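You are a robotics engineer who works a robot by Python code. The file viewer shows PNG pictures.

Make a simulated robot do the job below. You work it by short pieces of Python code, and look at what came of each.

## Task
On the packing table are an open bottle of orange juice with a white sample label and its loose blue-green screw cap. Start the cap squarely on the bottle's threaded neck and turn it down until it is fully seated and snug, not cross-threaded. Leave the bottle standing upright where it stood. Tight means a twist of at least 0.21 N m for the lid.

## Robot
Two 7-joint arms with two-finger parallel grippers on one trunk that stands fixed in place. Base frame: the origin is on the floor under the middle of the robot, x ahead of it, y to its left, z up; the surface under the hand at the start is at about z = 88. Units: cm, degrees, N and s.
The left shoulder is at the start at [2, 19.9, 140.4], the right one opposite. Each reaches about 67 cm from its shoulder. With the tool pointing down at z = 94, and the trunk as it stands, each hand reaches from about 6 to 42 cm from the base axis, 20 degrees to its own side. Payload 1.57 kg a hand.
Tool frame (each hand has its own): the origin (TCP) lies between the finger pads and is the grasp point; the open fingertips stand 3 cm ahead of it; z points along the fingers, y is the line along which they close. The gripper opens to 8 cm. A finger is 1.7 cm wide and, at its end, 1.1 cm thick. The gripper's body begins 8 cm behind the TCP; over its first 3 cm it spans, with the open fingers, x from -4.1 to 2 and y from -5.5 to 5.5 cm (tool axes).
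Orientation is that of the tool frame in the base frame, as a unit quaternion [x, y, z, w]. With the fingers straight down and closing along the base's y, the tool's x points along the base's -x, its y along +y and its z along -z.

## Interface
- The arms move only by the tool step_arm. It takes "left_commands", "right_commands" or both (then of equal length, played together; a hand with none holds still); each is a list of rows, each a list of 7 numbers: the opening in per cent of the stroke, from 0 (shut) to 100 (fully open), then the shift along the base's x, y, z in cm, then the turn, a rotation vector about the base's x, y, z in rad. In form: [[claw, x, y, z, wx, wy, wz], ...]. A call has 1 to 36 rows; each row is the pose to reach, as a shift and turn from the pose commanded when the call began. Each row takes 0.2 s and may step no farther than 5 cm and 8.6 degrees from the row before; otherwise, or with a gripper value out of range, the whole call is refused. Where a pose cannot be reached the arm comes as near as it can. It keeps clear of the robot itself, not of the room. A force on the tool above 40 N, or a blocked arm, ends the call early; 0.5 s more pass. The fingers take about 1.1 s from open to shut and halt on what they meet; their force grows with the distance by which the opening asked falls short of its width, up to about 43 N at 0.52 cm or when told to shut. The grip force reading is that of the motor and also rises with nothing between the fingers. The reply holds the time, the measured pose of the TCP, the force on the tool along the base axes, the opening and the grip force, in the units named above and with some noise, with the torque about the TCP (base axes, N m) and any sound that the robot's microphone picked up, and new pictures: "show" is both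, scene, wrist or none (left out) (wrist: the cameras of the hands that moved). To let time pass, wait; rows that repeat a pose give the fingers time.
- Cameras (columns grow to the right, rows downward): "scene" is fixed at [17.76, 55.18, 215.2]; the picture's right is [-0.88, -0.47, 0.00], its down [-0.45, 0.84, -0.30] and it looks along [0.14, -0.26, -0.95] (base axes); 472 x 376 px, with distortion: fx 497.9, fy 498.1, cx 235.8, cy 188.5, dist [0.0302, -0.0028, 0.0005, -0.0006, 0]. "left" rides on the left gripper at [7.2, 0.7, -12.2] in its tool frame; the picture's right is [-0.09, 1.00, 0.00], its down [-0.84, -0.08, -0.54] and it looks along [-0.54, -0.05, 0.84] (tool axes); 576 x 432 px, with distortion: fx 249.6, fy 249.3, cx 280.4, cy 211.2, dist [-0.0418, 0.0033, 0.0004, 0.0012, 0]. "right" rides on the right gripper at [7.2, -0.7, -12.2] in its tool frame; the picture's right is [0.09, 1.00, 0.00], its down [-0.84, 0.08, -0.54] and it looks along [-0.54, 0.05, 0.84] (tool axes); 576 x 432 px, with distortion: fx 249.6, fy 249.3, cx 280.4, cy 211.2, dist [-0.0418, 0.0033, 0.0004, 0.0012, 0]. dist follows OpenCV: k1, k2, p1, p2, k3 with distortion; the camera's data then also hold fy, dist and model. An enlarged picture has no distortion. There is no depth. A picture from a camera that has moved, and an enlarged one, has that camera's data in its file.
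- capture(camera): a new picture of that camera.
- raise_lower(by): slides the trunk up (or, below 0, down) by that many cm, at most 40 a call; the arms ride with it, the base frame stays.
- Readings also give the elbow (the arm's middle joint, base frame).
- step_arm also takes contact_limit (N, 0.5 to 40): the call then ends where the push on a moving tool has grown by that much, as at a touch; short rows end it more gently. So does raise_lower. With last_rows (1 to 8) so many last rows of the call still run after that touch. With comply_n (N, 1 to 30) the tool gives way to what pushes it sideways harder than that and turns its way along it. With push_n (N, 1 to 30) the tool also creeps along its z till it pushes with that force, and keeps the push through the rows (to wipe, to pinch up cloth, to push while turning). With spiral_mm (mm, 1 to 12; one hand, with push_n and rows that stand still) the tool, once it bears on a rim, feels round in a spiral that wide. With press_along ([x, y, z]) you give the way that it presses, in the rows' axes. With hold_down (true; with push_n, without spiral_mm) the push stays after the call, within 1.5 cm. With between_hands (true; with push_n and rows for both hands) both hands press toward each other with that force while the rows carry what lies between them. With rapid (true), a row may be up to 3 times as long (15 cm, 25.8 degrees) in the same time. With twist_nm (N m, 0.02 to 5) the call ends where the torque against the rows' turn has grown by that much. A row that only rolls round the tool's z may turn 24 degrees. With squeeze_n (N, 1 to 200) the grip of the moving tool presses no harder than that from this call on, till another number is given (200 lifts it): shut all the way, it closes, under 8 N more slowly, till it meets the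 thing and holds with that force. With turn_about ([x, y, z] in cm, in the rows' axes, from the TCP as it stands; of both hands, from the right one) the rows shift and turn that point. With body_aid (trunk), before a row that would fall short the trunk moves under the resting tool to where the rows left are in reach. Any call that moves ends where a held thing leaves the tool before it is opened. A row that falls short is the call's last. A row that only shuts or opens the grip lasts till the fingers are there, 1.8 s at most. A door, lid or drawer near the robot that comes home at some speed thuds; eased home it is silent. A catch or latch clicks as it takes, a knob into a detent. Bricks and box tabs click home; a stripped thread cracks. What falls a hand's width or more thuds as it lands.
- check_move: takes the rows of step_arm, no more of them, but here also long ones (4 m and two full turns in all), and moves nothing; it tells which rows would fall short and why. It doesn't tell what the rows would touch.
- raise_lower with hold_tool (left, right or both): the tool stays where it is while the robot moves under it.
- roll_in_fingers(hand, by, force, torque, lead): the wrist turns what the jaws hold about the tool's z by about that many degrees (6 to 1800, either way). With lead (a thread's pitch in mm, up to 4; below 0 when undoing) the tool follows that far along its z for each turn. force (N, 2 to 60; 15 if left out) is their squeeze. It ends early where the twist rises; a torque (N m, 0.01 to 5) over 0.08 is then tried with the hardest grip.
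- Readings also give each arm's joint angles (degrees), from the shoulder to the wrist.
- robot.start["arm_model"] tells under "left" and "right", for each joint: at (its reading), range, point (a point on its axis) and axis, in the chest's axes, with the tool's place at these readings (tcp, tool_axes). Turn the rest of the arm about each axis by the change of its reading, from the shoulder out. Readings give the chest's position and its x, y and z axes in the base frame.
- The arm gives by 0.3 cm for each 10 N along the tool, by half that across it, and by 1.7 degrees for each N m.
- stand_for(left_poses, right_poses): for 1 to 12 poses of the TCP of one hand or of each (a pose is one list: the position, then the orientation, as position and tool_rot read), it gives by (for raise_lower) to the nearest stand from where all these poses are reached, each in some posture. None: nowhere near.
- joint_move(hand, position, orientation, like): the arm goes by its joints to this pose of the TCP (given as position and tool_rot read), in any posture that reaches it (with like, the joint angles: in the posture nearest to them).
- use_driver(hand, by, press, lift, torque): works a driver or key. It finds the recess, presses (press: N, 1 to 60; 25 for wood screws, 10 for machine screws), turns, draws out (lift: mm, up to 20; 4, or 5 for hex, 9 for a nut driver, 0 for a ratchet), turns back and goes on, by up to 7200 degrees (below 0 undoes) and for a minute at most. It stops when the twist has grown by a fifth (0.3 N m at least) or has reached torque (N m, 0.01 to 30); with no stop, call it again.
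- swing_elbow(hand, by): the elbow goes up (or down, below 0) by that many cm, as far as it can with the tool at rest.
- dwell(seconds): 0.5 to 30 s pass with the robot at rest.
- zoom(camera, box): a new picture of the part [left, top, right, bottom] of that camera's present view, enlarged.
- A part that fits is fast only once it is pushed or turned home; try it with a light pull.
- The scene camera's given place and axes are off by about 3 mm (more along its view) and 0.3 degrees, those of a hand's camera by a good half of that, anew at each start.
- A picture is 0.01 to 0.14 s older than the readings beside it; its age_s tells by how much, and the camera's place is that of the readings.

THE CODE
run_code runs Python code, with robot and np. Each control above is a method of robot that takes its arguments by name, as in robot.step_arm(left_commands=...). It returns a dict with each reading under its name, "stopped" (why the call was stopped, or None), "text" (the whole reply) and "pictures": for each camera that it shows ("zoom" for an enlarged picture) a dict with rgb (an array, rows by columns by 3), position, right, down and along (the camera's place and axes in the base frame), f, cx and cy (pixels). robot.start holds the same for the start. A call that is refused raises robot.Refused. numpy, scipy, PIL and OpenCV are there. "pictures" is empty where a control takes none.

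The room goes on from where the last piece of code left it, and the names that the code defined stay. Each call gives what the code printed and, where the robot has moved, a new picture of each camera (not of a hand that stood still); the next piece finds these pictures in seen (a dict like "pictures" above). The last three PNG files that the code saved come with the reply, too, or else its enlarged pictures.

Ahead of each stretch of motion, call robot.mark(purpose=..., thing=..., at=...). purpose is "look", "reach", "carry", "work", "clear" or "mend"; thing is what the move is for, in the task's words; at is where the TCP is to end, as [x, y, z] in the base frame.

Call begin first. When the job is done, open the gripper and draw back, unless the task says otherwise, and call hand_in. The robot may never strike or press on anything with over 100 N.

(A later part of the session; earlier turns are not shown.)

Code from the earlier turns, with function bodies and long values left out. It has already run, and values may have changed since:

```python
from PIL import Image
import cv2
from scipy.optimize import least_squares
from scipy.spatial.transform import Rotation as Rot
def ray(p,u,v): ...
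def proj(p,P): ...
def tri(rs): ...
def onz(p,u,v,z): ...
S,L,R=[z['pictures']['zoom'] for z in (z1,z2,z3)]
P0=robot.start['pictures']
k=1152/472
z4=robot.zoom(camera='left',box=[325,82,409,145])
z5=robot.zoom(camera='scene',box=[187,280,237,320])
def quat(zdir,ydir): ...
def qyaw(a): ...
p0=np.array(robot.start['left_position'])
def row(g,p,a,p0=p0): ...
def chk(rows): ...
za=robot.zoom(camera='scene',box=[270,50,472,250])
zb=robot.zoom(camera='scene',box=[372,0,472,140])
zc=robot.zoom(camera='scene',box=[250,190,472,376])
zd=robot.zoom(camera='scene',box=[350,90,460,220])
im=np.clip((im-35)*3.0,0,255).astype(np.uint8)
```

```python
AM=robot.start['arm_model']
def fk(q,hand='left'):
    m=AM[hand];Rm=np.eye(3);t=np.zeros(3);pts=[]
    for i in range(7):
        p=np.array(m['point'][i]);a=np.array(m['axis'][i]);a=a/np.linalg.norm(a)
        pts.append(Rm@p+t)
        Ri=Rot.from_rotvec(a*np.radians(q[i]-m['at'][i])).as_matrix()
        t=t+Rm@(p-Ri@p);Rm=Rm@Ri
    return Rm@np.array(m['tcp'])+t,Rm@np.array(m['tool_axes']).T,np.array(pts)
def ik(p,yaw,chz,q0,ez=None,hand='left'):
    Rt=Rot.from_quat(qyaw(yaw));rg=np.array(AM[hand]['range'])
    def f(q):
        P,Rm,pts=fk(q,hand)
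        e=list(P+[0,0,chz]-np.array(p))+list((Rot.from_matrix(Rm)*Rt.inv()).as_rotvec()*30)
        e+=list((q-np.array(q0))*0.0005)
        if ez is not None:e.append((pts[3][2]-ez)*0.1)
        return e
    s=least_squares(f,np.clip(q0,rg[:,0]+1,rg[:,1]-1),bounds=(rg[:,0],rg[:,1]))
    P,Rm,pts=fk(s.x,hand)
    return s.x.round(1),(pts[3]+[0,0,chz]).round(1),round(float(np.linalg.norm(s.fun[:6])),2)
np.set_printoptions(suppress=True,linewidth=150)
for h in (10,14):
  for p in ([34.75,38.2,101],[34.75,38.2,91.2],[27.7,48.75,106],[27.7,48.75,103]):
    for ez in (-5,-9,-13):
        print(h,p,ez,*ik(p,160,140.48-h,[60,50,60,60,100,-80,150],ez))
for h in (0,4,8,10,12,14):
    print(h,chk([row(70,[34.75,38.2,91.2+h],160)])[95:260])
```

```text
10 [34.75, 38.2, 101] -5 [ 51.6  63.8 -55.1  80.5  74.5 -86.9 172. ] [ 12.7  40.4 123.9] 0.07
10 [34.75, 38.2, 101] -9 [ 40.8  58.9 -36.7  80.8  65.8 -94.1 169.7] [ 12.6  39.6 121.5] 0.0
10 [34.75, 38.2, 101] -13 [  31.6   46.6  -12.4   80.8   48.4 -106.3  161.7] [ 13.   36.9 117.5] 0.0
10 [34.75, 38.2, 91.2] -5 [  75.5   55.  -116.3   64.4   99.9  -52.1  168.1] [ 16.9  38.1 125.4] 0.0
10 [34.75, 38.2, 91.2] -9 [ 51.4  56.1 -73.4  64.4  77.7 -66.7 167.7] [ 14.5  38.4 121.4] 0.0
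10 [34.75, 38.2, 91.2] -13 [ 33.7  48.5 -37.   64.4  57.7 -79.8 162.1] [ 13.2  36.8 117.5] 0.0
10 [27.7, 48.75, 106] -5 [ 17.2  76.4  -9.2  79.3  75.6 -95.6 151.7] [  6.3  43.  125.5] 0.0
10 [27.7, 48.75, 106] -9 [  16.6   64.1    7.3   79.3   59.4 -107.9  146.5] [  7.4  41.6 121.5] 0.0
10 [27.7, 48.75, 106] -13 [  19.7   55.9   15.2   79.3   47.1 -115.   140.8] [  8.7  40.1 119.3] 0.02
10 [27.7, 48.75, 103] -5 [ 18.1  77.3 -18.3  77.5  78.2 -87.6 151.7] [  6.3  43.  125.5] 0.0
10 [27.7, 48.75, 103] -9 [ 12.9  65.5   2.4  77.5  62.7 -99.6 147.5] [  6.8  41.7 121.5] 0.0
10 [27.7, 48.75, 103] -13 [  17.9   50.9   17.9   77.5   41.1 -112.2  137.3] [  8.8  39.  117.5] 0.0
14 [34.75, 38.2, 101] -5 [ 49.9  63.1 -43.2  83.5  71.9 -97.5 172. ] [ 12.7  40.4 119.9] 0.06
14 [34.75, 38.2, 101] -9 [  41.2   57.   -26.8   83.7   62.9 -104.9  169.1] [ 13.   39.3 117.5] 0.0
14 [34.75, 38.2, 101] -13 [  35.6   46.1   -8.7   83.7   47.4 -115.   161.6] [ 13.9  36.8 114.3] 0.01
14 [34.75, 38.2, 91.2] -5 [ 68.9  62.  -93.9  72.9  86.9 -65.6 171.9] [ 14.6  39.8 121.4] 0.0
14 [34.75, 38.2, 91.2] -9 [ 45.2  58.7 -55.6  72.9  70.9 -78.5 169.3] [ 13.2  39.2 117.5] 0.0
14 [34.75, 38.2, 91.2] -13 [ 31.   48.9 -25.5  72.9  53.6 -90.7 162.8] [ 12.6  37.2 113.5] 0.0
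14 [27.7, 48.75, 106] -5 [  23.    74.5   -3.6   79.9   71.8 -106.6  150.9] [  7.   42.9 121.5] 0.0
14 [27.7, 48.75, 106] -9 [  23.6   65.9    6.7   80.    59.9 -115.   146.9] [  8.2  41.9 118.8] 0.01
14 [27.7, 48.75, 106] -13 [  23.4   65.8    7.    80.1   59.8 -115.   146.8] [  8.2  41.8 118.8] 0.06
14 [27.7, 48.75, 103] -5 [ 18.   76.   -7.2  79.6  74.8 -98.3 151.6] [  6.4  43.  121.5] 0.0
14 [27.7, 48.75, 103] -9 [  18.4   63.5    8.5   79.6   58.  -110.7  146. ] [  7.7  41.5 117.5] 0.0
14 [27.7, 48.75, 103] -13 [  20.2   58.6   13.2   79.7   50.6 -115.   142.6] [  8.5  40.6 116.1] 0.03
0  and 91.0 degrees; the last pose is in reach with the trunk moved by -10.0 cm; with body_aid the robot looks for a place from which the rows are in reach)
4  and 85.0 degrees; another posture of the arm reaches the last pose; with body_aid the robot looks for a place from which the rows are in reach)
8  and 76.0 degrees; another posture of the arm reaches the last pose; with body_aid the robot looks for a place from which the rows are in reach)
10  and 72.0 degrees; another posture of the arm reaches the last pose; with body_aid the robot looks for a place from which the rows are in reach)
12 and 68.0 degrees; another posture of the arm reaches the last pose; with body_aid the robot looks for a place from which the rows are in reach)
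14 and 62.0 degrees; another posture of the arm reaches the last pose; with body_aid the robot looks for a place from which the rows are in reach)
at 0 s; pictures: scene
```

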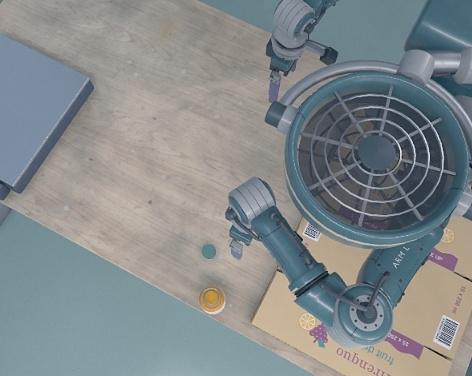

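```python
tgt=[34.75,38.2,106.5]
qg,el,e=ik(tgt,150,130.48,[40,60,-30,80,66,-95,158],-8);print(qg,el,e)
q0=np.array(AM['left']['at'])
path=np.array([fk(q0+(qg-q0)*s)[0]+[0,0,130.48] for s in np.linspace(0,1,11)]);print(path.round(1))
assert path[:,2].min()>105 and path[:,1].max()<42
robot.mark(purpose='reach',thing='blue-green screw cap',at=[34.75,38.2,91.2])
r=robot.raise_lower(by=-10);print(r['text'])
assert not r['stopped']
r=robot.joint_move(hand='left',position=tgt,orientation=qyaw(150),like=list(qg));print(r['text'])
```

```text
[  44.7   58.8  -29.6   84.4   65.6 -105.9  160.2] [ 13.1  39.7 122.5] 0.0
[[ 25.6  35.7 112.3]
 [ 26.3  37.1 111.9]
 [ 27.   38.3 111.3]
 [ 27.7  39.1 110.5]
 [ 28.4  39.7 109.7]
 [ 29.2  40.  108.9]
 [ 30.1  40.1 108.1]
 [ 31.1  39.9 107.4]
 [ 32.3  39.4 106.9]
 [ 33.5  38.9 106.6]
 [ 34.7  38.2 106.5]]
clock: 1.8
left_position: [25.68, 35.7, 112.41]
left_tool_rot: [0.0, 1.0, 0.0, 0.0]
left_ft_force: [-0.9, 0.0, 0.2]
left_moment: [-0.02, 0.0, 0.02]
left_grip_width: 7.97
left_grasp_force: 0.0
left_joint angles: [-6.0, 95.2, 9.4, 117.0, 96.2, -90.6, 27.8]
left_elbow: [4.78, 43.55, 132.84]
right_position: [34.72, 1.65, 109.79]
right_tool_rot: [0.0, 1.0, 0.001, 0.0]
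right_ft_force: [0.3, 0.8, -0.2]
right_moment: [0.01, 0.0, 0.01]
right_grip_width: 8.02
right_grasp_force: 0.1
right_joint angles: [82.1, 2.7, -78.2, 77.0, -100.4, 99.2, -107.4]
right_elbow: [25.87, -18.42, 127.83]
trunk travel left (down, up): [-67.9, 56.1]
chest position: [-0.1, -0.03, 130.57]
chest axes: [[1.0, 0.0, 0.0], [0.0, 1.0, 0.0], [0.0, 0.0, 1.0]]
clock: 4.9
left_position: [34.66, 38.24, 106.47]
left_tool_rot: [0.965, -0.261, 0.001, -0.001]
left_ft_force: [-0.5, -0.4, 0.3]
left_moment: [0.02, 0.05, -0.03]
left_grip_width: 7.97
left_grasp_force: 0.0
left_joint angles: [46.5, 60.5, -33.1, 84.6, 68.0, -104.1, 160.9]
left_elbow: [13.28, 40.06, 123.01]
right_position: [34.72, 1.64, 109.74]
right_tool_rot: [0.0, 1.0, 0.001, 0.0]
right_ft_force: [0.8, -0.6, -0.1]
right_moment: [0.01, -0.02, 0.01]
right_grip_width: 8.02
right_grasp_force: 0.0
right_joint angles: [82.8, 2.8, -79.0, 76.9, -99.5, 98.6, -107.2]
right_elbow: [26.06, -18.29, 128.01]
trunk travel left (down, up): [-67.9, 56.1]
chest position: [-0.03, 0.05, 130.37]
chest axes: [[1.0, 0.0, 0.0], [0.0, 1.0, 0.0], [0.0, 0.0, 1.0]]
at 5 s; pictures: scene, right, left
```

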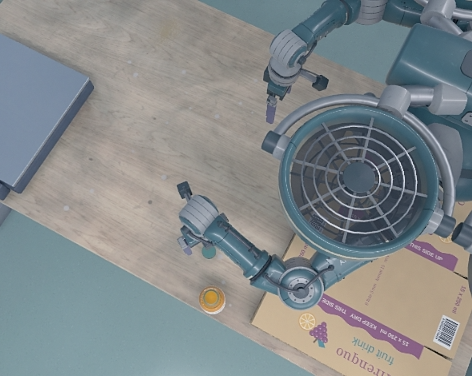

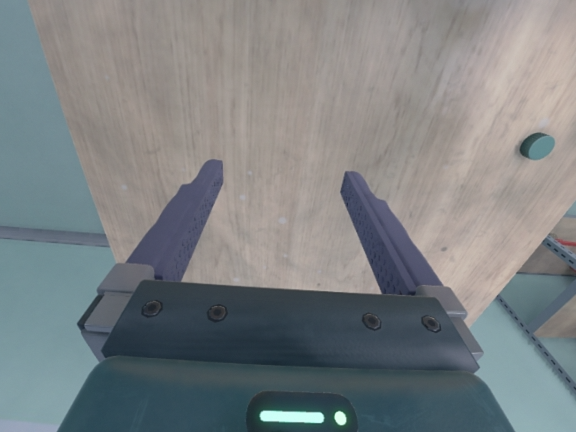

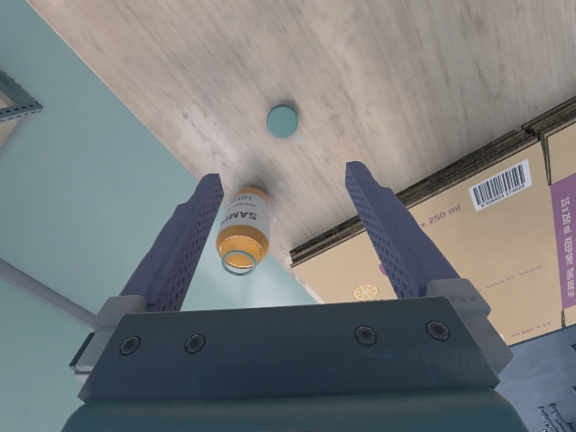

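```python
st1=r
z6=robot.zoom(camera='left',box=[235,85,331,157]); z7=robot.zoom(camera='left',box=[192,220,288,292]); z8=robot.zoom(camera='left',box=[170,175,320,290])
z9=robot.zoom(camera='right',box=[480,110,576,182]); z10=robot.zoom(camera='scene',box=[170,238,250,318])
def Z(z): return z['pictures']['zoom']
def save(nm,im,s=2): Image.fromarray(im).resize((im.shape[1]*s,im.shape[0]*s),Image.LANCZOS).save(nm+'.png')
save('a',Z(z6)['rgb']);save('b',Z(z7)['rgb']);save('c',Z(z8)['rgb'])
```

```text
at 5 s; pictures: a.png, b.png, c.png
```

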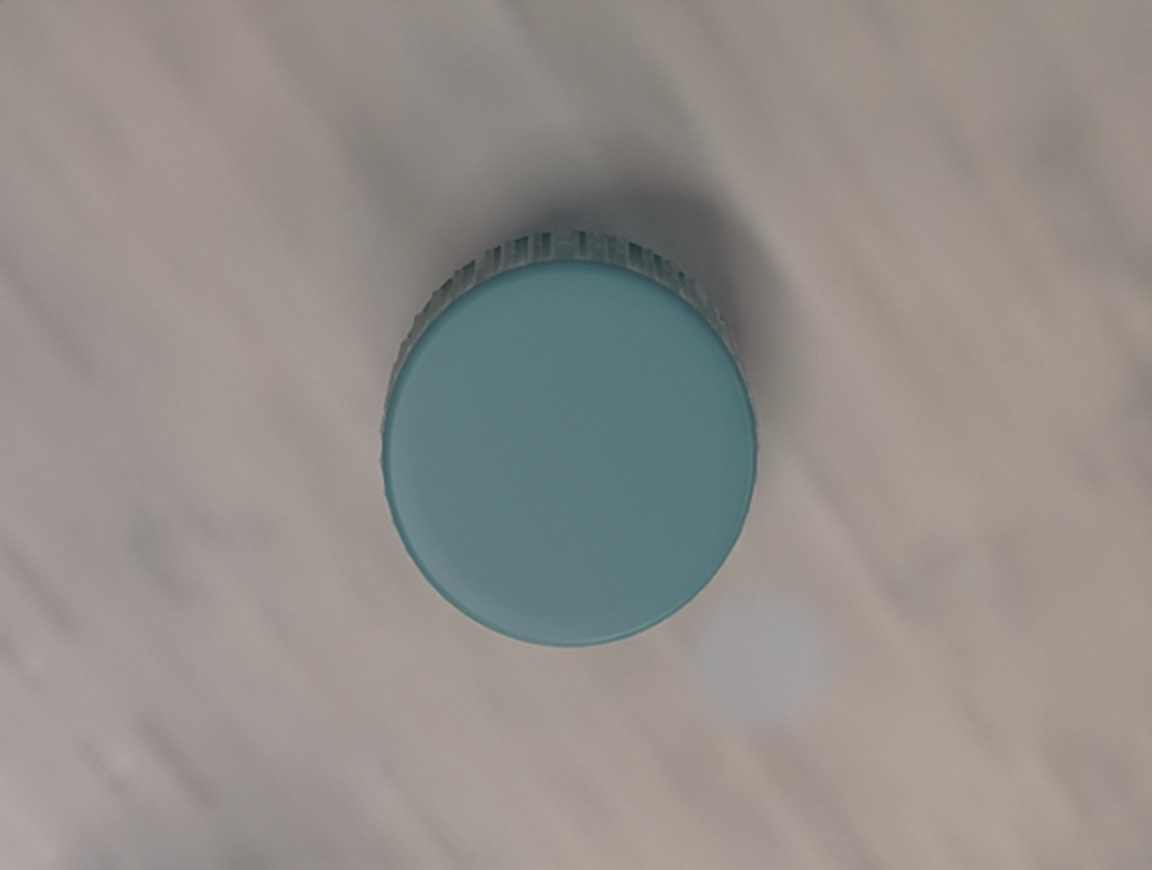

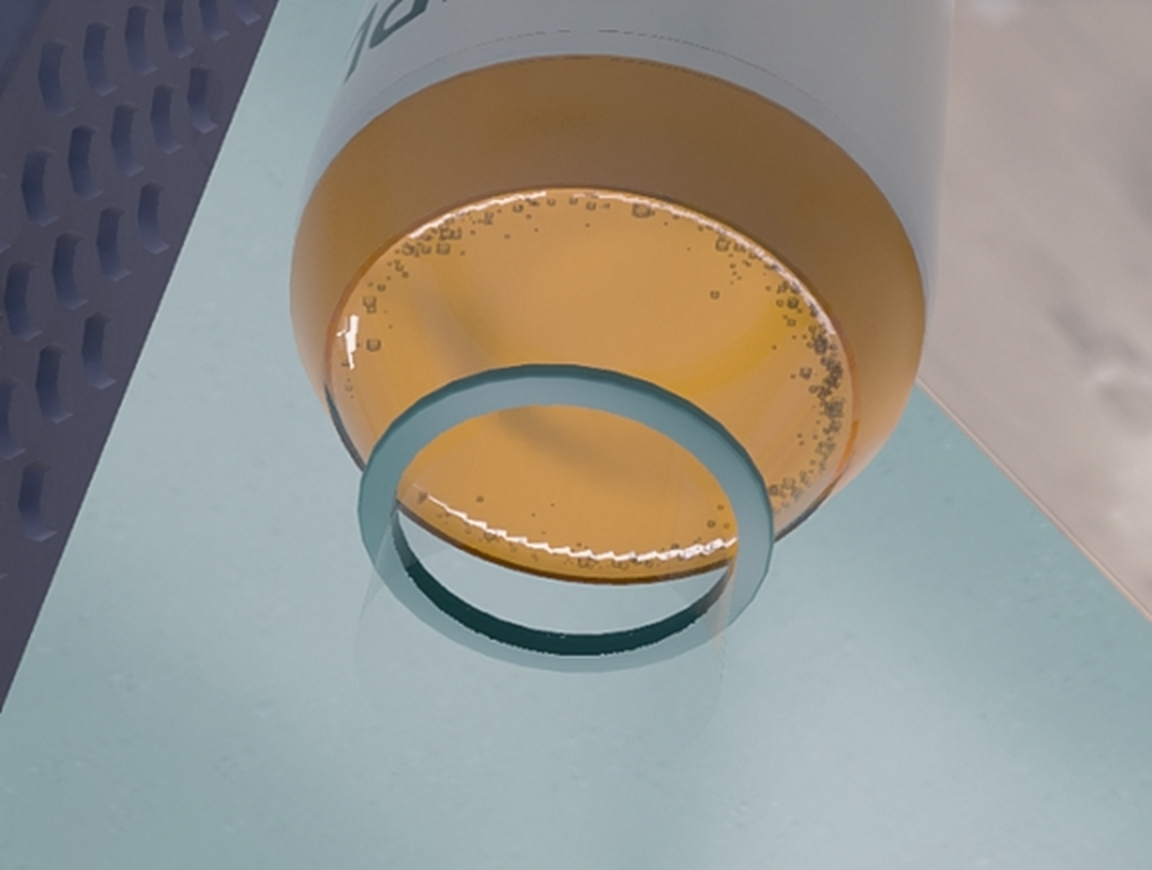

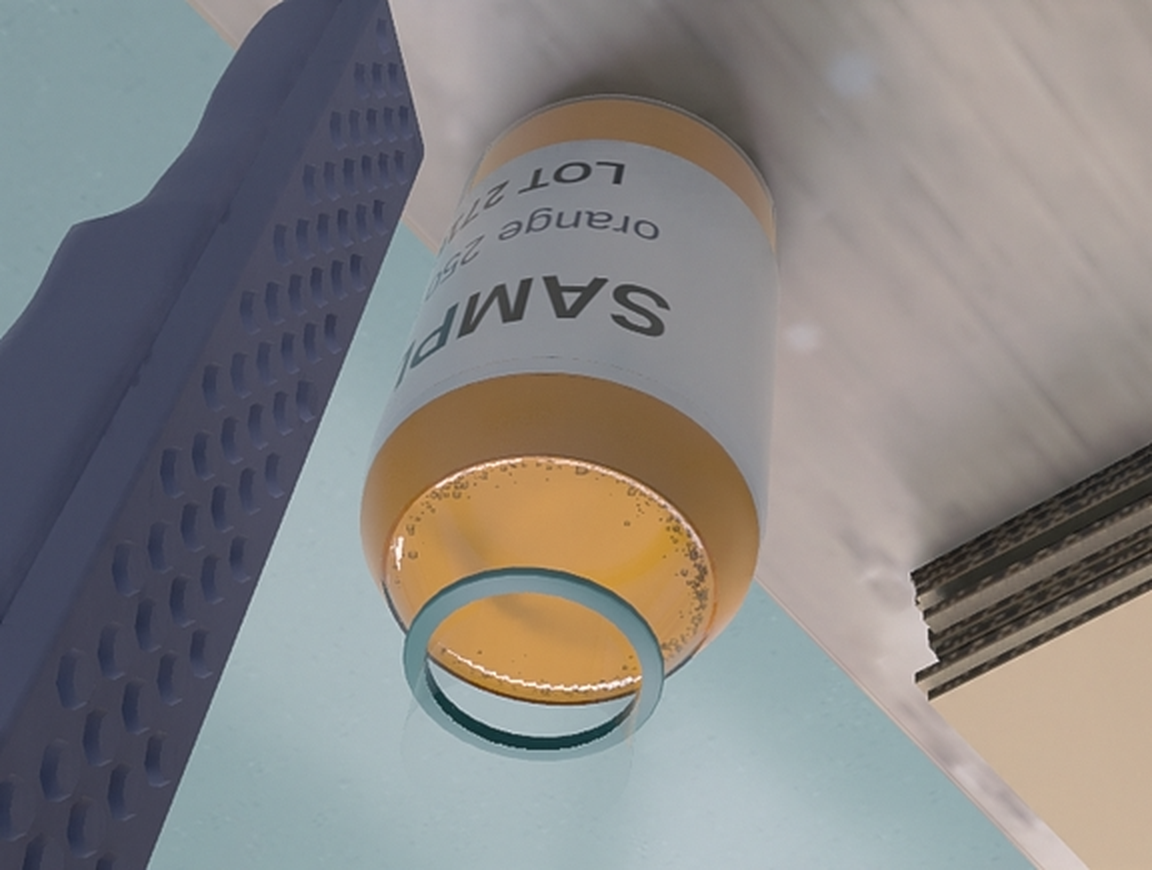

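```python
def circ(c,r,n=72):
    t=np.linspace(0,2*np.pi,n,endpoint=False);return np.stack([c[0]+r*np.cos(t),c[1]+r*np.sin(t),np.full(n,c[2])],1)
def fitc(p,pts,z,s=2):
    P=np.array([onz(p,(u+.5)/s-.5,(v+.5)/s-.5,z) for u,v in pts])
    f=lambda x:np.hypot(P[:,0]-x[0],P[:,1]-x[1])-x[2]
    o=least_squares(f,[P[:,0].mean(),P[:,1].mean(),1.5]);return o.x.round(3),round(float(o.fun.std()),3)
def cray(p,pts,z,s=2):
    c,_=fitc(p,pts,z,s);d=np.array([c[0],c[1],z])-p['position'];return p['position'],d/np.linalg.norm(d)
cap6=[(570,259),(386,455),(755,455),(570,647),(436,588),(701,590),(441,315),(700,317)]
print('cap',fitc(Z(z6),cap6,89.3))
print(tri([cray(Z(z6),cap6,89.3),ray(L,105.5,330)]),tri([cray(Z(z6),cap6,89.3),ray(L,105.5,330),ray(R,150.5,334),ray(S,212,79)]))
ring7=[(555,376),(360,510),(772,540),(580,671),(420,410),(700,425),(440,635),(735,620),(378,570)]
ring4=[(527,620),(750,399),(897,550),(690,770),(850,670),(560,715),(860,445),(600,465)]
print('ring',fitc(Z(z7),ring7,99.8),fitc(Z(z4),ring4,99.8))
print(tri([cray(Z(z7),ring7,99.8),cray(Z(z4),ring4,99.8)]),tri([cray(Z(z7),ring7,99.8),cray(Z(z4),ring4,99.8),ray(Z(z5),451/2,332/2)]))
print('spots',tri([ray(L,93,256),ray(Z(z6),763/2,660/2)]),tri([ray(L,210,155),ray(Z(z8),851/2,72/2)]),tri([ray(L,314,38),ray(Z(z8),800/2,337/2)]))
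im=Z(z7)['rgb'].astype(float);g=cv2.GaussianBlur(im,(0,0),1.2);d=g-cv2.GaussianBlur(im,(0,0),6)
e=np.clip(128+d*22,0,255).astype(np.uint8);e=cv2.resize(e,None,fx=2,fy=2,interpolation=cv2.INTER_CUBIC)
Image.fromarray(e).save('a.png')
```

```text
cap (array([34.93 , 37.825,  1.785]), 0.011)
(array([34.92842128, 38.00135424, 89.1807968 ]), [0.16, 0.16]) (array([34.78844289, 38.14806025, 89.17088655]), [0.32, 0.16, 0.12, 0.29])
ring (array([27.908, 48.385,  1.777]), 0.016) (array([27.82 , 48.674,  1.822]), 0.015)
(array([27.81299322, 48.62488458, 99.64477942]), [0.11, 0.11]) (array([27.71043743, 48.76033311, 99.47087085]), [0.11, 0.19, 0.16])
spots (array([31.83588846, 37.67943266, 87.82380166]), [0.15, 0.15]) (array([27.94514373, 43.09867458, 87.57903447]), [0.14, 0.14]) (array([23.71494185, 47.36640469, 87.63134448]), [0.16, 0.16])
at 5 s; pictures: a.png
```

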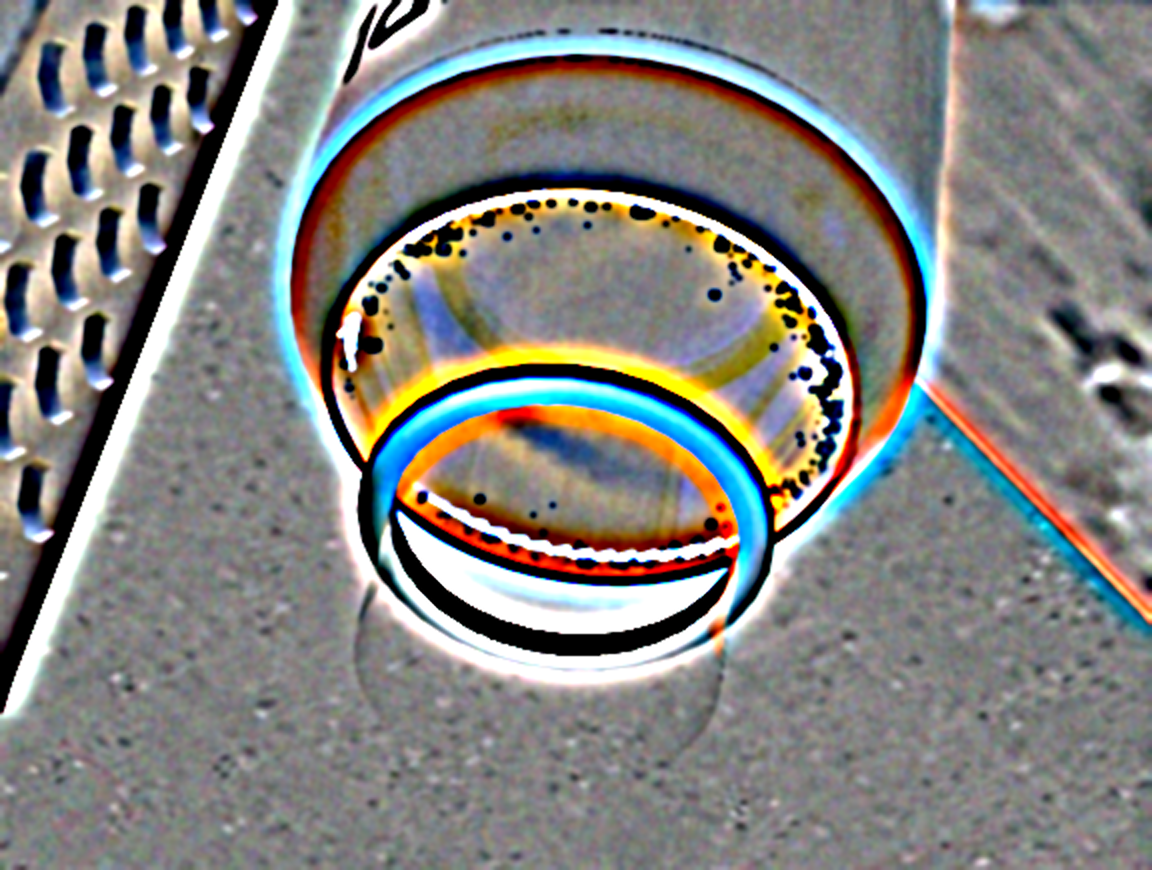

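```python
zf1=robot.zoom(camera='left',box=[165,155,261,227]); zf2=robot.zoom(camera='left',box=[315,145,411,217])
save('a',Z(zf1)['rgb']);save('b',Z(zf2)['rgb'])
print(zf1.keys())
def camtool(p,st):
    Rm=Rot.from_quat(st['left_tool_rot']).as_matrix()
    return Rm.T@(p['position']-np.array(st['left_position'])),Rm.T@np.stack([p['right'],p['down'],p['along']],1)
print(camtool(Z(zf1),st1));print(camtool(L,robot.start))
print(Z(zf1)['position'],Z(z6)['position'],seen['left']['position'])
print(fitc(Z(z7),[(355,650),(362,690),(385,725),(725,670),(712,720),(680,755)],101.2))
```

```text
dict_keys(['stopped', 'text', '5.91 times; it has an f, cx and cy of its own', 'pictures'])
(array([  7.19595524,   0.58553817, -12.13134672]), array([[-0.08874369, -0.83841763, -0.53784124],
       [ 0.99601983, -0.07566248, -0.04632505],
       [-0.00186887, -0.53979778,  0.84175926]]))
(array([  7.39,   0.54, -12.07]), array([[-0.0921, -0.8361, -0.5407],
       [ 0.9957, -0.0779, -0.0491],
       [-0.001 , -0.5429,  0.8398]]))
[ 40.55  34.09 118.61] [ 40.55  34.09 118.61] [ 40.55  34.09 118.61]
(array([27.775, 48.526,  1.541]), 0.006)
at 5 s; pictures: a.png, b.png
```

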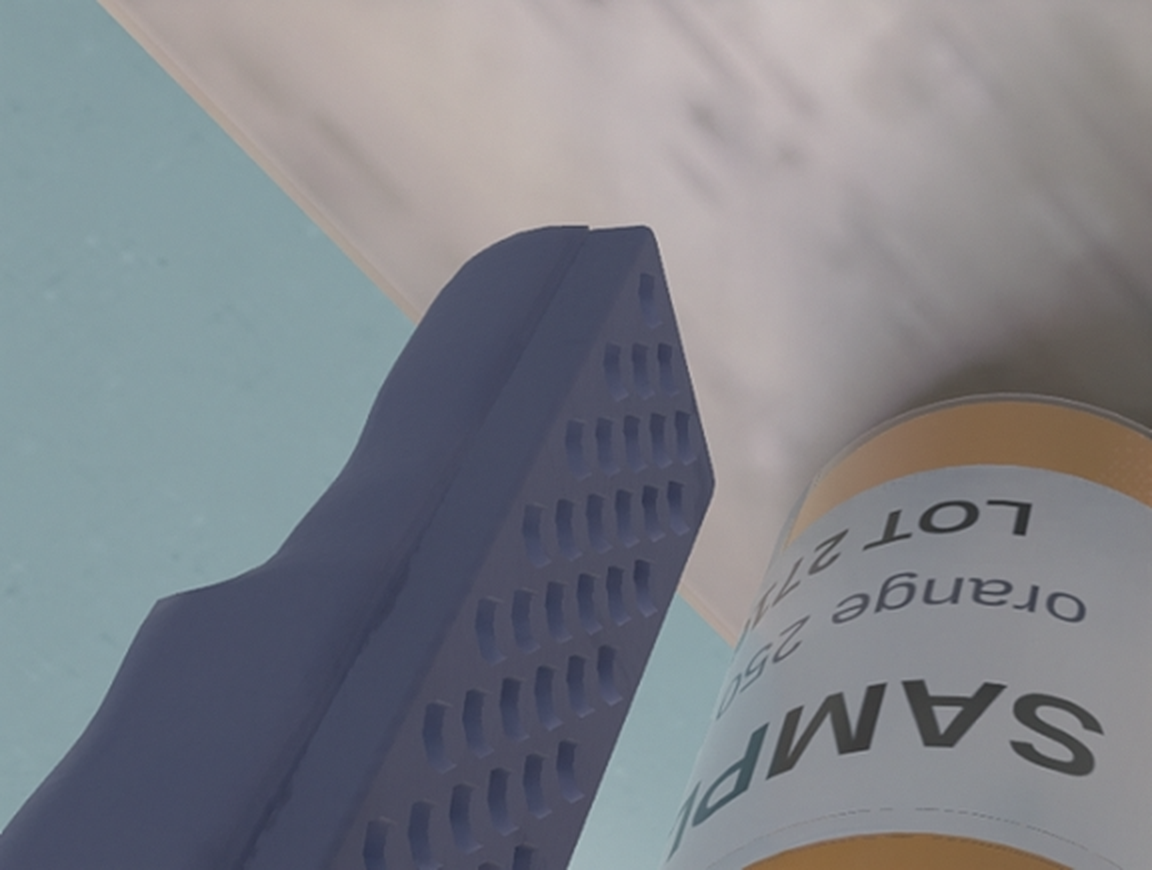

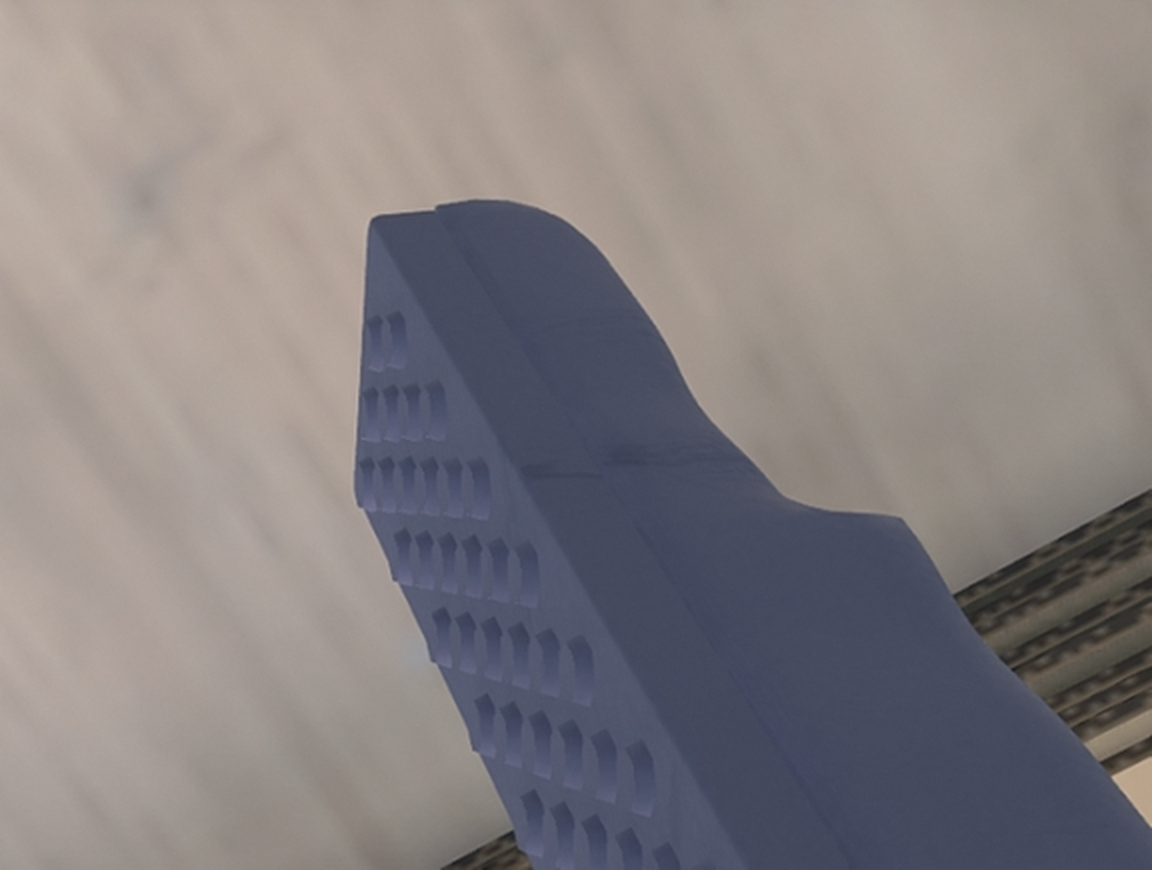

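```python
def pc(p): return np.stack([p['right'],p['down'],p['along']],1)
Ct,CR=camtool(Z(zf1),st1)
cor=[]
for p,uv in ((Z(zf1),(652,225)),(Z(zf1),(716,485)),(Z(zf2),(370,217)),(Z(zf2),(353,497))):
    o,d=ray(p,(uv[0]+.5)/2-.5,(uv[1]+.5)/2-.5); dt=CR@(pc(p).T@d)
    cor.append(Ct+dt*(3-Ct[2])/dt[2])
cor=np.array(cor);print(cor.round(3),cor.mean(0))
cur=np.array([34.75,38.2,106.5])
def rw(g,p,a=0): return [g]+list(np.array(p)-cur)+[0,0,np.radians(a)]
print(chk([rw(70,[34.85,38.05,94]),rw(70,[34.85,38.05,91]),rw(70,[34,39.5,104]),rw(70,[31,44,106.5],10),rw(70,[27.8,48.65,105.5],20),rw(70,[27.8,48.65,103],20),rw(70,[27.8,48.65,103],-140),rw(70,[27.8,48.65,103],-179),rw(70,[27.8,48.65,103],-290)]))
```

```text
[[ 0.861 -4.013  3.   ]
 [-0.791 -4.005  3.   ]
 [ 0.874  4.285  3.   ]
 [-0.826  4.278  3.   ]] [0.02939005 0.1364342  3.        ]
every row is in reach
at 5 s; pictures: scene
```

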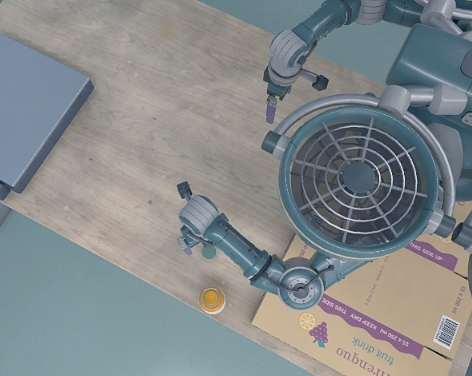

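```python
cur=np.array([34.75,38.2,106.5]);curyaw=150.;curg=100.
def ease(s): return s*s*(3-2*s)
def go(p,g=None,yaw=None,n=6,**kw):
    global cur,curyaw,curg
    p=np.array(p,float);g=curg if g is None else g;yaw=curyaw if yaw is None else yaw
    rows=[[float(curg+(g-curg)*i/n)]+list((p-cur)*ease(i/n))+[0,0,float(np.radians(yaw-curyaw)*ease(i/n))] for i in range(1,n+1)]
    r=robot.step_arm(left_commands=rows,**kw);cur=p;curyaw=yaw;curg=g
    return r
def rep(r):
    print('\n'.join(l for l in r['text'].split('\n') if not l.startswith(('right_','chest axes','trunk travel'))));print('stopped',r['stopped'])
robot.mark(purpose='reach',thing='blue-green screw cap',at=[34.9,38.05,91.1])
st2=go([34.9,38.05,93.6],g=68,n=7);rep(st2)
z11=robot.zoom(camera='left',box=[215,115,359,223]);save('a',Z(z11)['rgb'])
z12=robot.zoom(camera='right',box=[480,110,576,182]);save('b',Z(z12)['rgb'])
```

```text
clock: 6.7
left_position: [34.82, 37.84, 93.4]
left_tool_rot: [0.965, -0.261, 0.001, 0.0]
left_ft_force: [-0.2, 0.0, -0.3]
left_moment: [-0.01, 0.02, -0.02]
left_grip_width: 5.39
left_grasp_force: 0.1
left_joint angles: [34.5, 51.3, -37.0, 69.8, 59.4, -83.2, 154.7]
left_elbow: [12.96, 37.39, 118.14]
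left joints allow a turn about the tool's z of: [330.0, -20.0]
chest position: [-0.03, 0.05, 130.37]
stopped None
at 7 s; pictures: scene, left, a.png, b.png
```

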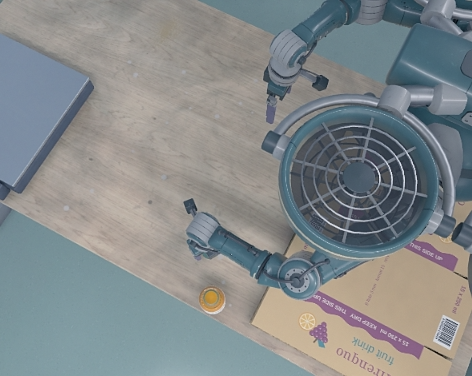

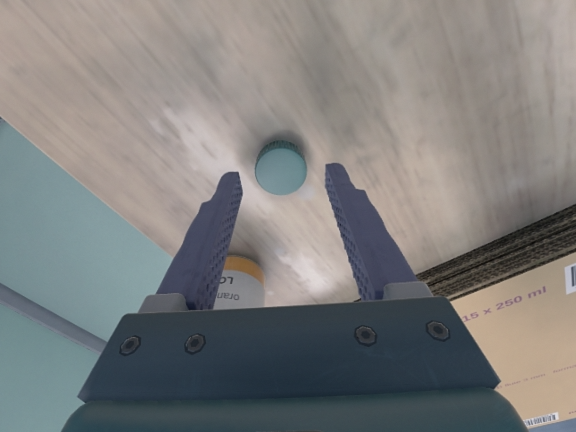

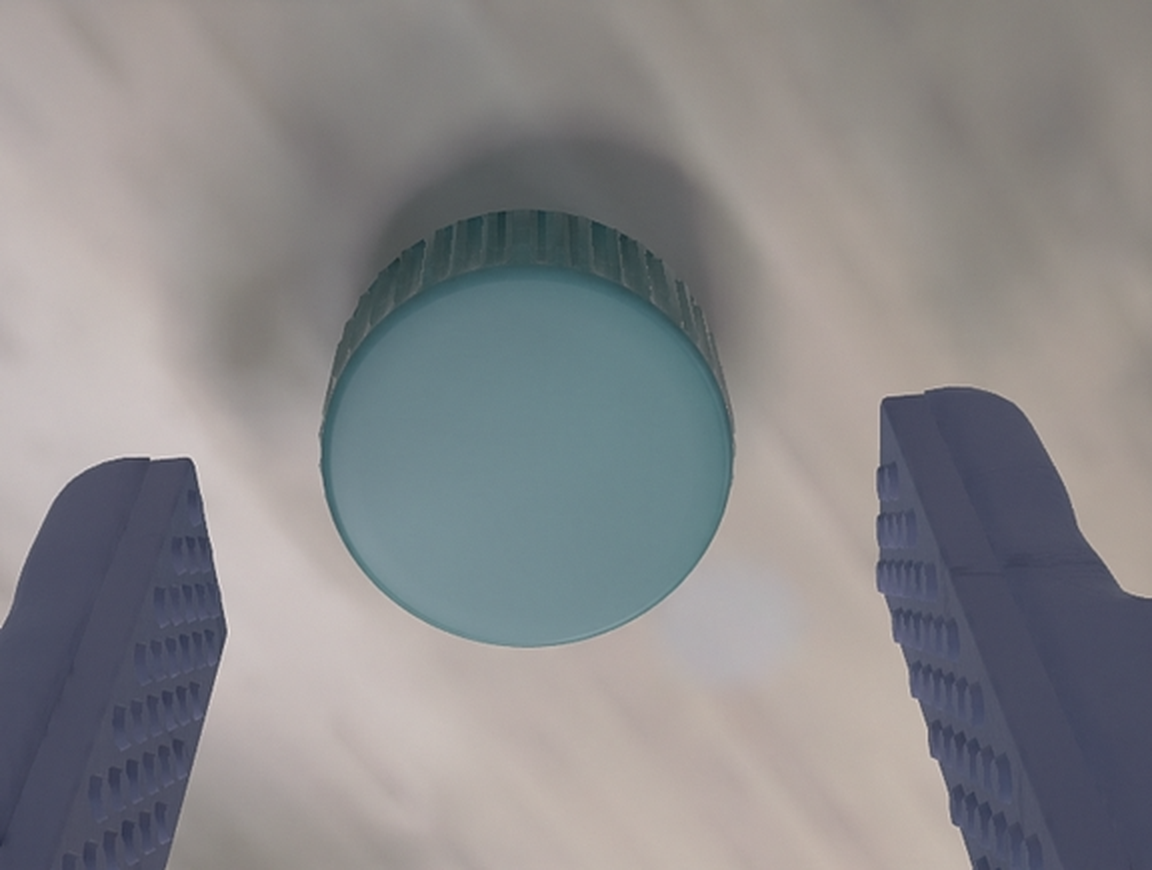

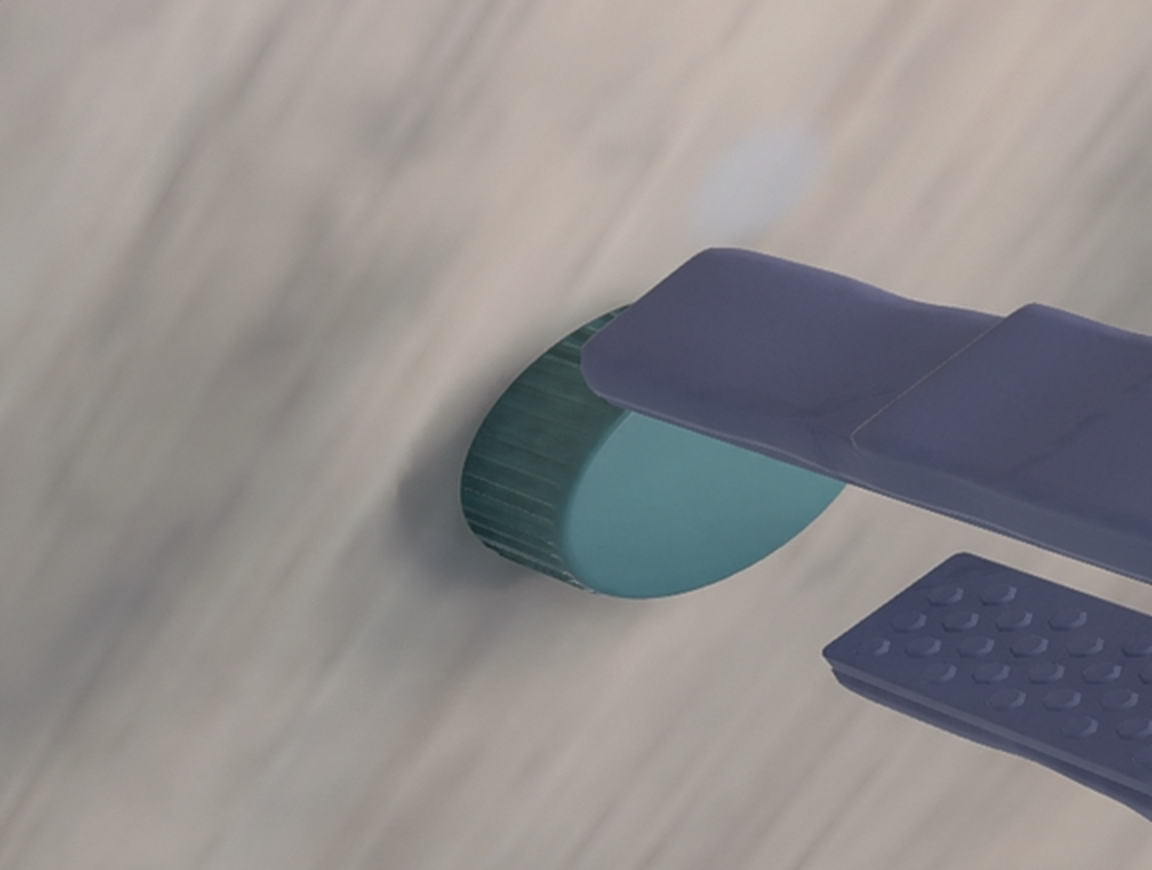

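```python
def ray2(p,u,v): return ray(p,(u+.5)/2-.5,(v+.5)/2-.5)
cap11=[(525,265),(323,455),(733,455),(528,647),(381,590),(676,590),(385,320),(672,322)]
for z in (89.0,89.1,89.2,89.3,89.4):
    print(z,fitc(Z(z11),cap11,z),fitc(Z(z6),cap6,z))
cap12=[(556,535),(575,467),(622,412),(572,578),(640,598),(750,565),(840,490)]
cap12b=[(461,495),(480,427),(540,357),(610,311),(470,528)]
for z in (89.1,89.2,89.3): print('R',z,fitc(Z(z12),cap12,z))
print(tri([cray(Z(z11),cap11,89.2),cray(Z(z12),cap12,89.2)]))
for z in (87.7,87.8,87.9,88): print('Rb',z,fitc(Z(z12),cap12b,z), fitc(Z(z11),[(530,209),(440,228),(620,233),(375,275),(685,285)],z))
print('tip',tri([ray2(Z(z11),192,458),ray2(Z(z12),822,655)]),tri([ray2(Z(z11),228,635),ray2(Z(z12),960,550)]))
print(camtool(Z(z11),st2),Z(z11)['position'])
Ct2,CR2=camtool(Z(z11),st2)
cor=[]
for uv in ((192,458),(228,635),(882,398),(878,580)):
    o,d=ray2(Z(z11),*uv); cor.append(o+d*(-15.13)/d[2])
cor=np.array(cor);print(cor,cor.mean(0),np.linalg.norm(cor[0]-cor[2]))
```

```text
89.0 (array([34.744, 37.943,  1.86 ]), 0.006) (array([34.872, 37.863,  1.803]), 0.011)
89.1 (array([34.78 , 37.917,  1.849]), 0.006) (array([34.891, 37.85 ,  1.797]), 0.011)
89.2 (array([34.816, 37.891,  1.837]), 0.006) (array([34.91 , 37.837,  1.791]), 0.011)
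89.3 (array([34.852, 37.866,  1.826]), 0.006) (array([34.93 , 37.825,  1.785]), 0.011)
89.4 (array([34.888, 37.84 ,  1.815]), 0.006) (array([34.949, 37.812,  1.779]), 0.011)
R 89.1 (array([34.943, 38.171,  1.77 ]), 0.018)
R 89.2 (array([34.921, 38.058,  1.765]), 0.018)
R 89.3 (array([34.899, 37.944,  1.76 ]), 0.018)
(array([34.88131781, 37.84447744, 89.3865294 ]), [0.0, 0.0])
Rb 87.7 (array([34.9  , 38.103,  1.794]), 0.004) (array([34.803, 37.93 ,  1.901]), 0.004)
Rb 87.8 (array([34.879, 37.994,  1.789]), 0.004) (array([34.836, 37.907,  1.891]), 0.004)
Rb 87.9 (array([34.858, 37.885,  1.784]), 0.004) (array([34.869, 37.883,  1.88 ]), 0.004)
Rb 88 (array([34.837, 37.777,  1.778]), 0.004) (array([34.902, 37.859,  1.869]), 0.004)
tip (array([36.87385058, 39.87890082, 90.23758082]), [0.01, 0.01]) (array([35.40891574, 40.7282417 , 90.17238192]), [0.02, 0.02])
(array([  7.19732612,   0.60031905, -12.166438  ]), array([[-0.08933133, -0.83779581, -0.53870522],
       [ 0.99601521, -0.07423999, -0.04967185],
       [ 0.00160722, -0.54098031,  0.84108725]])) [ 40.71  33.7  105.58]
[[36.93791511 39.78504176 90.45      ]
 [35.49039903 40.61352856 90.45      ]
 [34.1022977  34.8800051  90.45      ]
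 [32.6857198  35.73096448 90.45      ]] [34.80408291 37.75238497 90.45      ] 5.665695967751238
at 7 s; pictures: none, as the robot has not moved
```

```python
robot.mark(purpose='reach',thing='blue-green screw cap',at=[34.95,38.0,91.4])
d=np.array([0.1,0.07,-2.1])
rows=[[68-10*i/4]+list(d*ease(i/4))+[0,0,0] for i in range(1,5)]+[[0]+list(d)+[0,0,0]]
st3=robot.step_arm(left_commands=rows);cur=cur+d;curg=0;rep(st3)
z13=robot.zoom(camera='left',box=[215,125,359,233]);save('a',Z(z13)['rgb'])
z14=robot.zoom(camera='right',box=[480,110,576,182]);save('b',Z(z14)['rgb'])
```

```text
clock: 8.6
left_position: [35.0, 38.25, 91.47]
left_tool_rot: [0.966, -0.26, 0.001, -0.001]
left_ft_force: [0.2, 0.5, 0.5]
left_moment: [-0.01, 0.05, -0.02]
left_grip_width: 3.43
left_grasp_force: 43.0
left_joint angles: [34.6, 48.7, -37.7, 64.3, 58.1, -80.0, 152.1]
left_elbow: [13.15, 36.74, 117.67]
left joints allow a turn about the tool's z of: [330.0, -20.0]
chest position: [-0.03, 0.05, 130.37]
stopped None
at 9 s; pictures: scene, left, a.png, b.png
```

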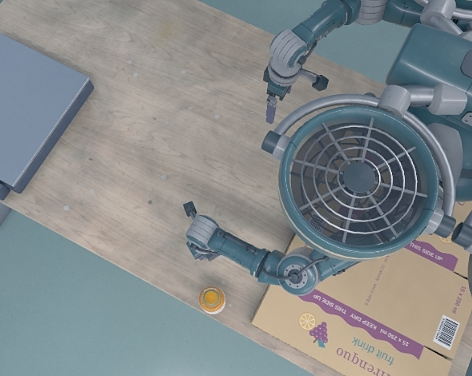

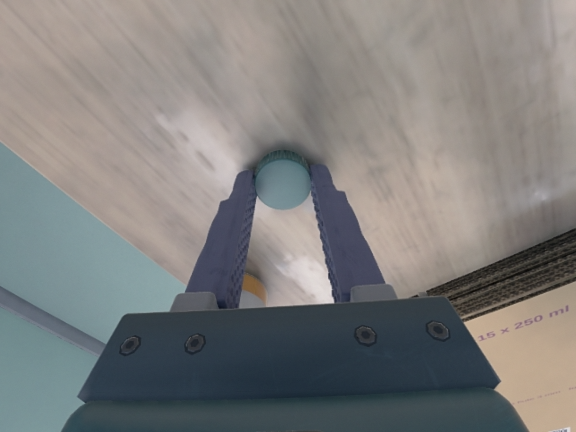

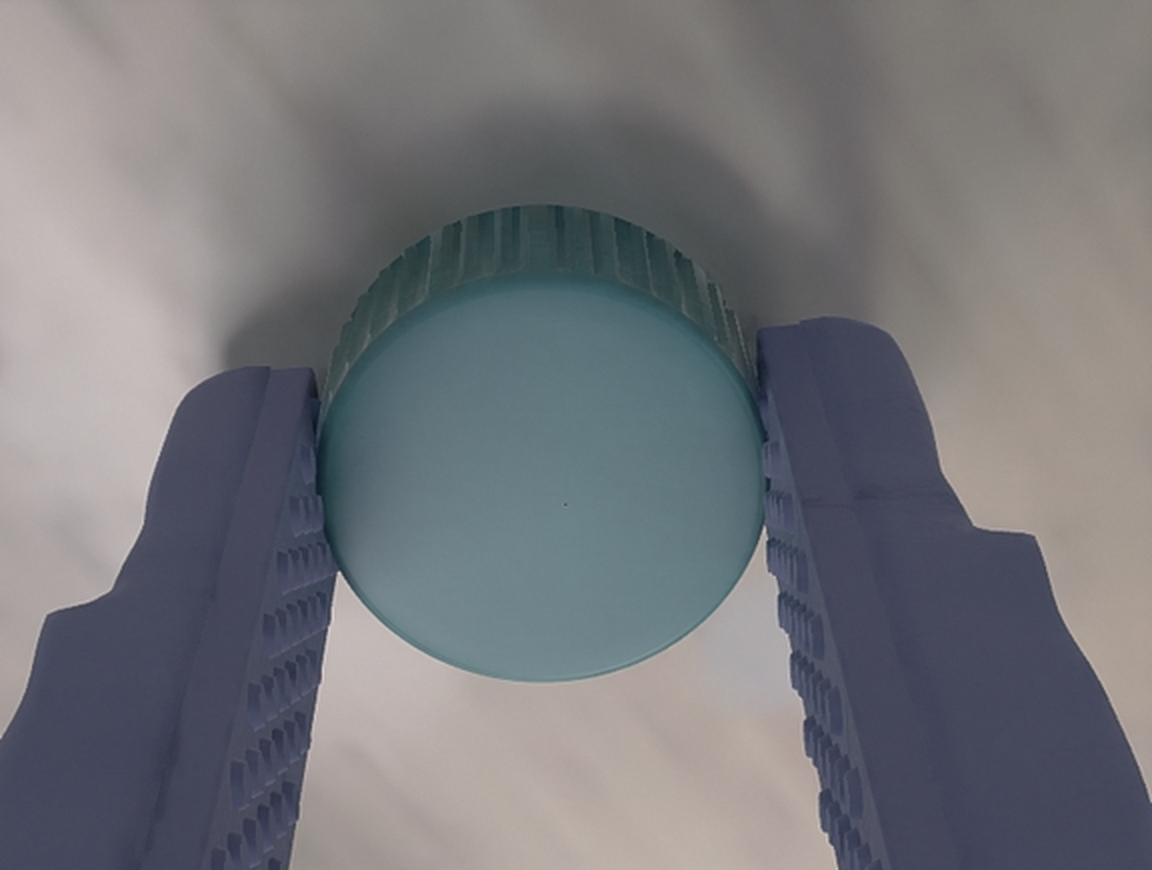

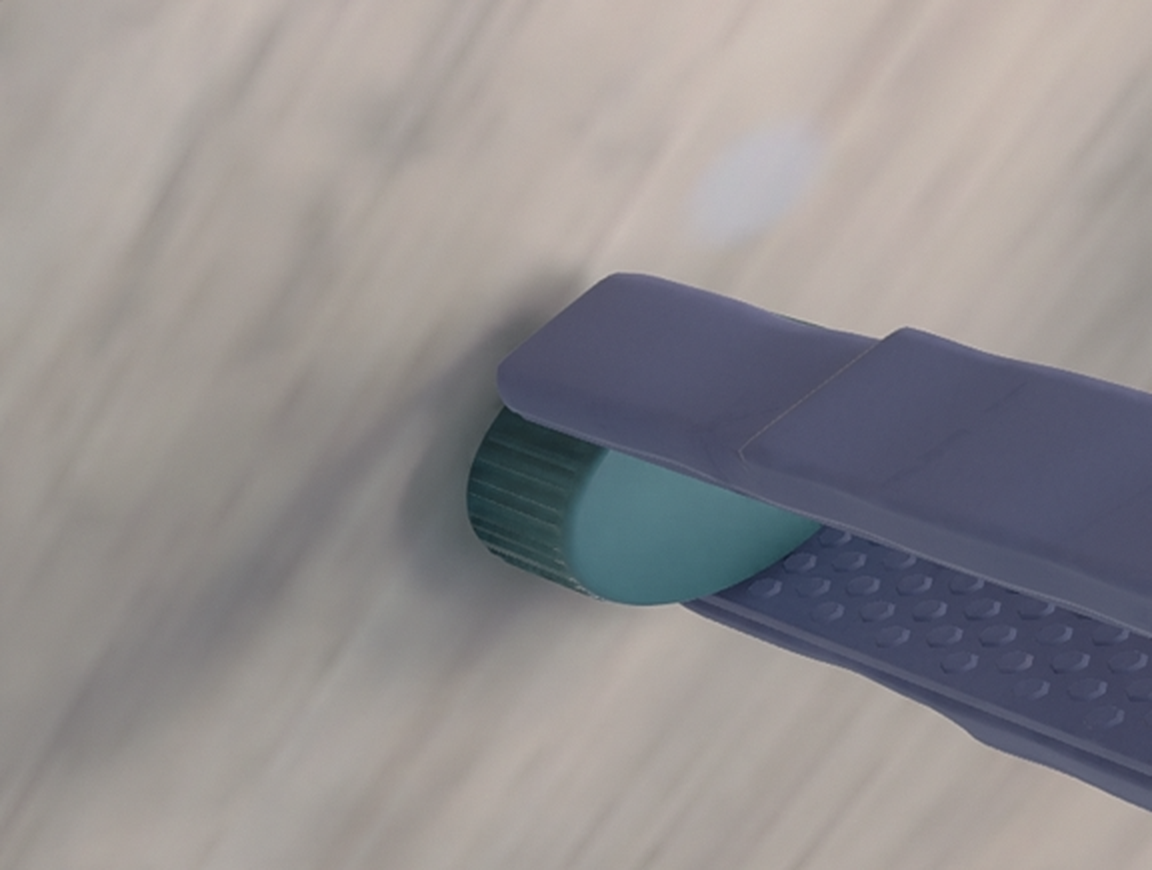

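```python
cap13=[(540,270),(320,465),(765,470),(545,682),(385,622),(708,620),(385,328),(700,330)]
c13,_=fitc(Z(z13),cap13,89.35);print(c13,_,Z(z13)['position'])
cap13b=[(540,204),(440,228),(640,228),(375,280),(710,282)]
c13b,_=fitc(Z(z13),cap13b,87.9);print(c13b)
capcam=pc(Z(z13)).T@(np.array([c13[0],c13[1],89.35])-Z(z13)['position']);print('cap in cam',capcam, camtool(Z(z13),st3)[0])
B=np.array([cur,cur+[0,0,12],[33,41,109.5],[27.85,48.7,106.0]])
bez=lambda s:(1-s)**3*B[0]+3*s*(1-s)**2*B[1]+3*s*s*(1-s)*B[2]+s**3*B[3]
n=13;pts=[bez(ease(i/n)) for i in range(1,n+1)]
for p in pts: 
    dd=np.hypot(p[0]-27.8,p[1]-48.65); assert dd>8 or p[2]>105.6,(p,dd)
rows=[[0]+list(p-cur)+[0,0,np.radians(22)*ease((i+1)/n)] for i,p in enumerate(pts)]
t=chk(rows);print(t);assert 'every' in t
robot.mark(purpose='carry',thing='blue-green screw cap',at=[27.85,48.7,103.6])
st4=robot.step_arm(left_commands=rows);cur=B[3].copy();curyaw+=22;rep(st4)
z15=robot.zoom(camera='left',box=[205,100,365,220]);save('a',Z(z15)['rgb'])
z16=robot.zoom(camera='scene',box=[170,262,250,326]);save('b',Z(z16)['rgb'])
```

```text
[34.978 38.178  1.83 ] 0.022 [ 40.93  34.07 103.72]
[35.024 38.161  1.824]
cap in cam [ 0.153471  -1.6528138 16.0010494] [  7.24425889   0.60877988 -12.24131938]
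every row is in reach
clock: 11.5
left_position: [27.7, 48.65, 106.05]
left_tool_rot: [0.998, -0.069, 0.001, 0.001]
left_ft_force: [0.1, 0.4, -0.5]
left_moment: [0.02, -0.02, 0.04]
left_grip_width: 3.43
left_grasp_force: 43.2
left_joint angles: [24.0, 81.3, -22.6, 79.7, 81.9, -90.2, 165.2]
left_elbow: [6.37, 43.6, 127.25]
left joints allow a turn about the tool's z of: [330.0, 0.0]
chest position: [0.02, 0.02, 130.41]
stopped None
at 12 s; pictures: scene, left, a.png, b.png
```

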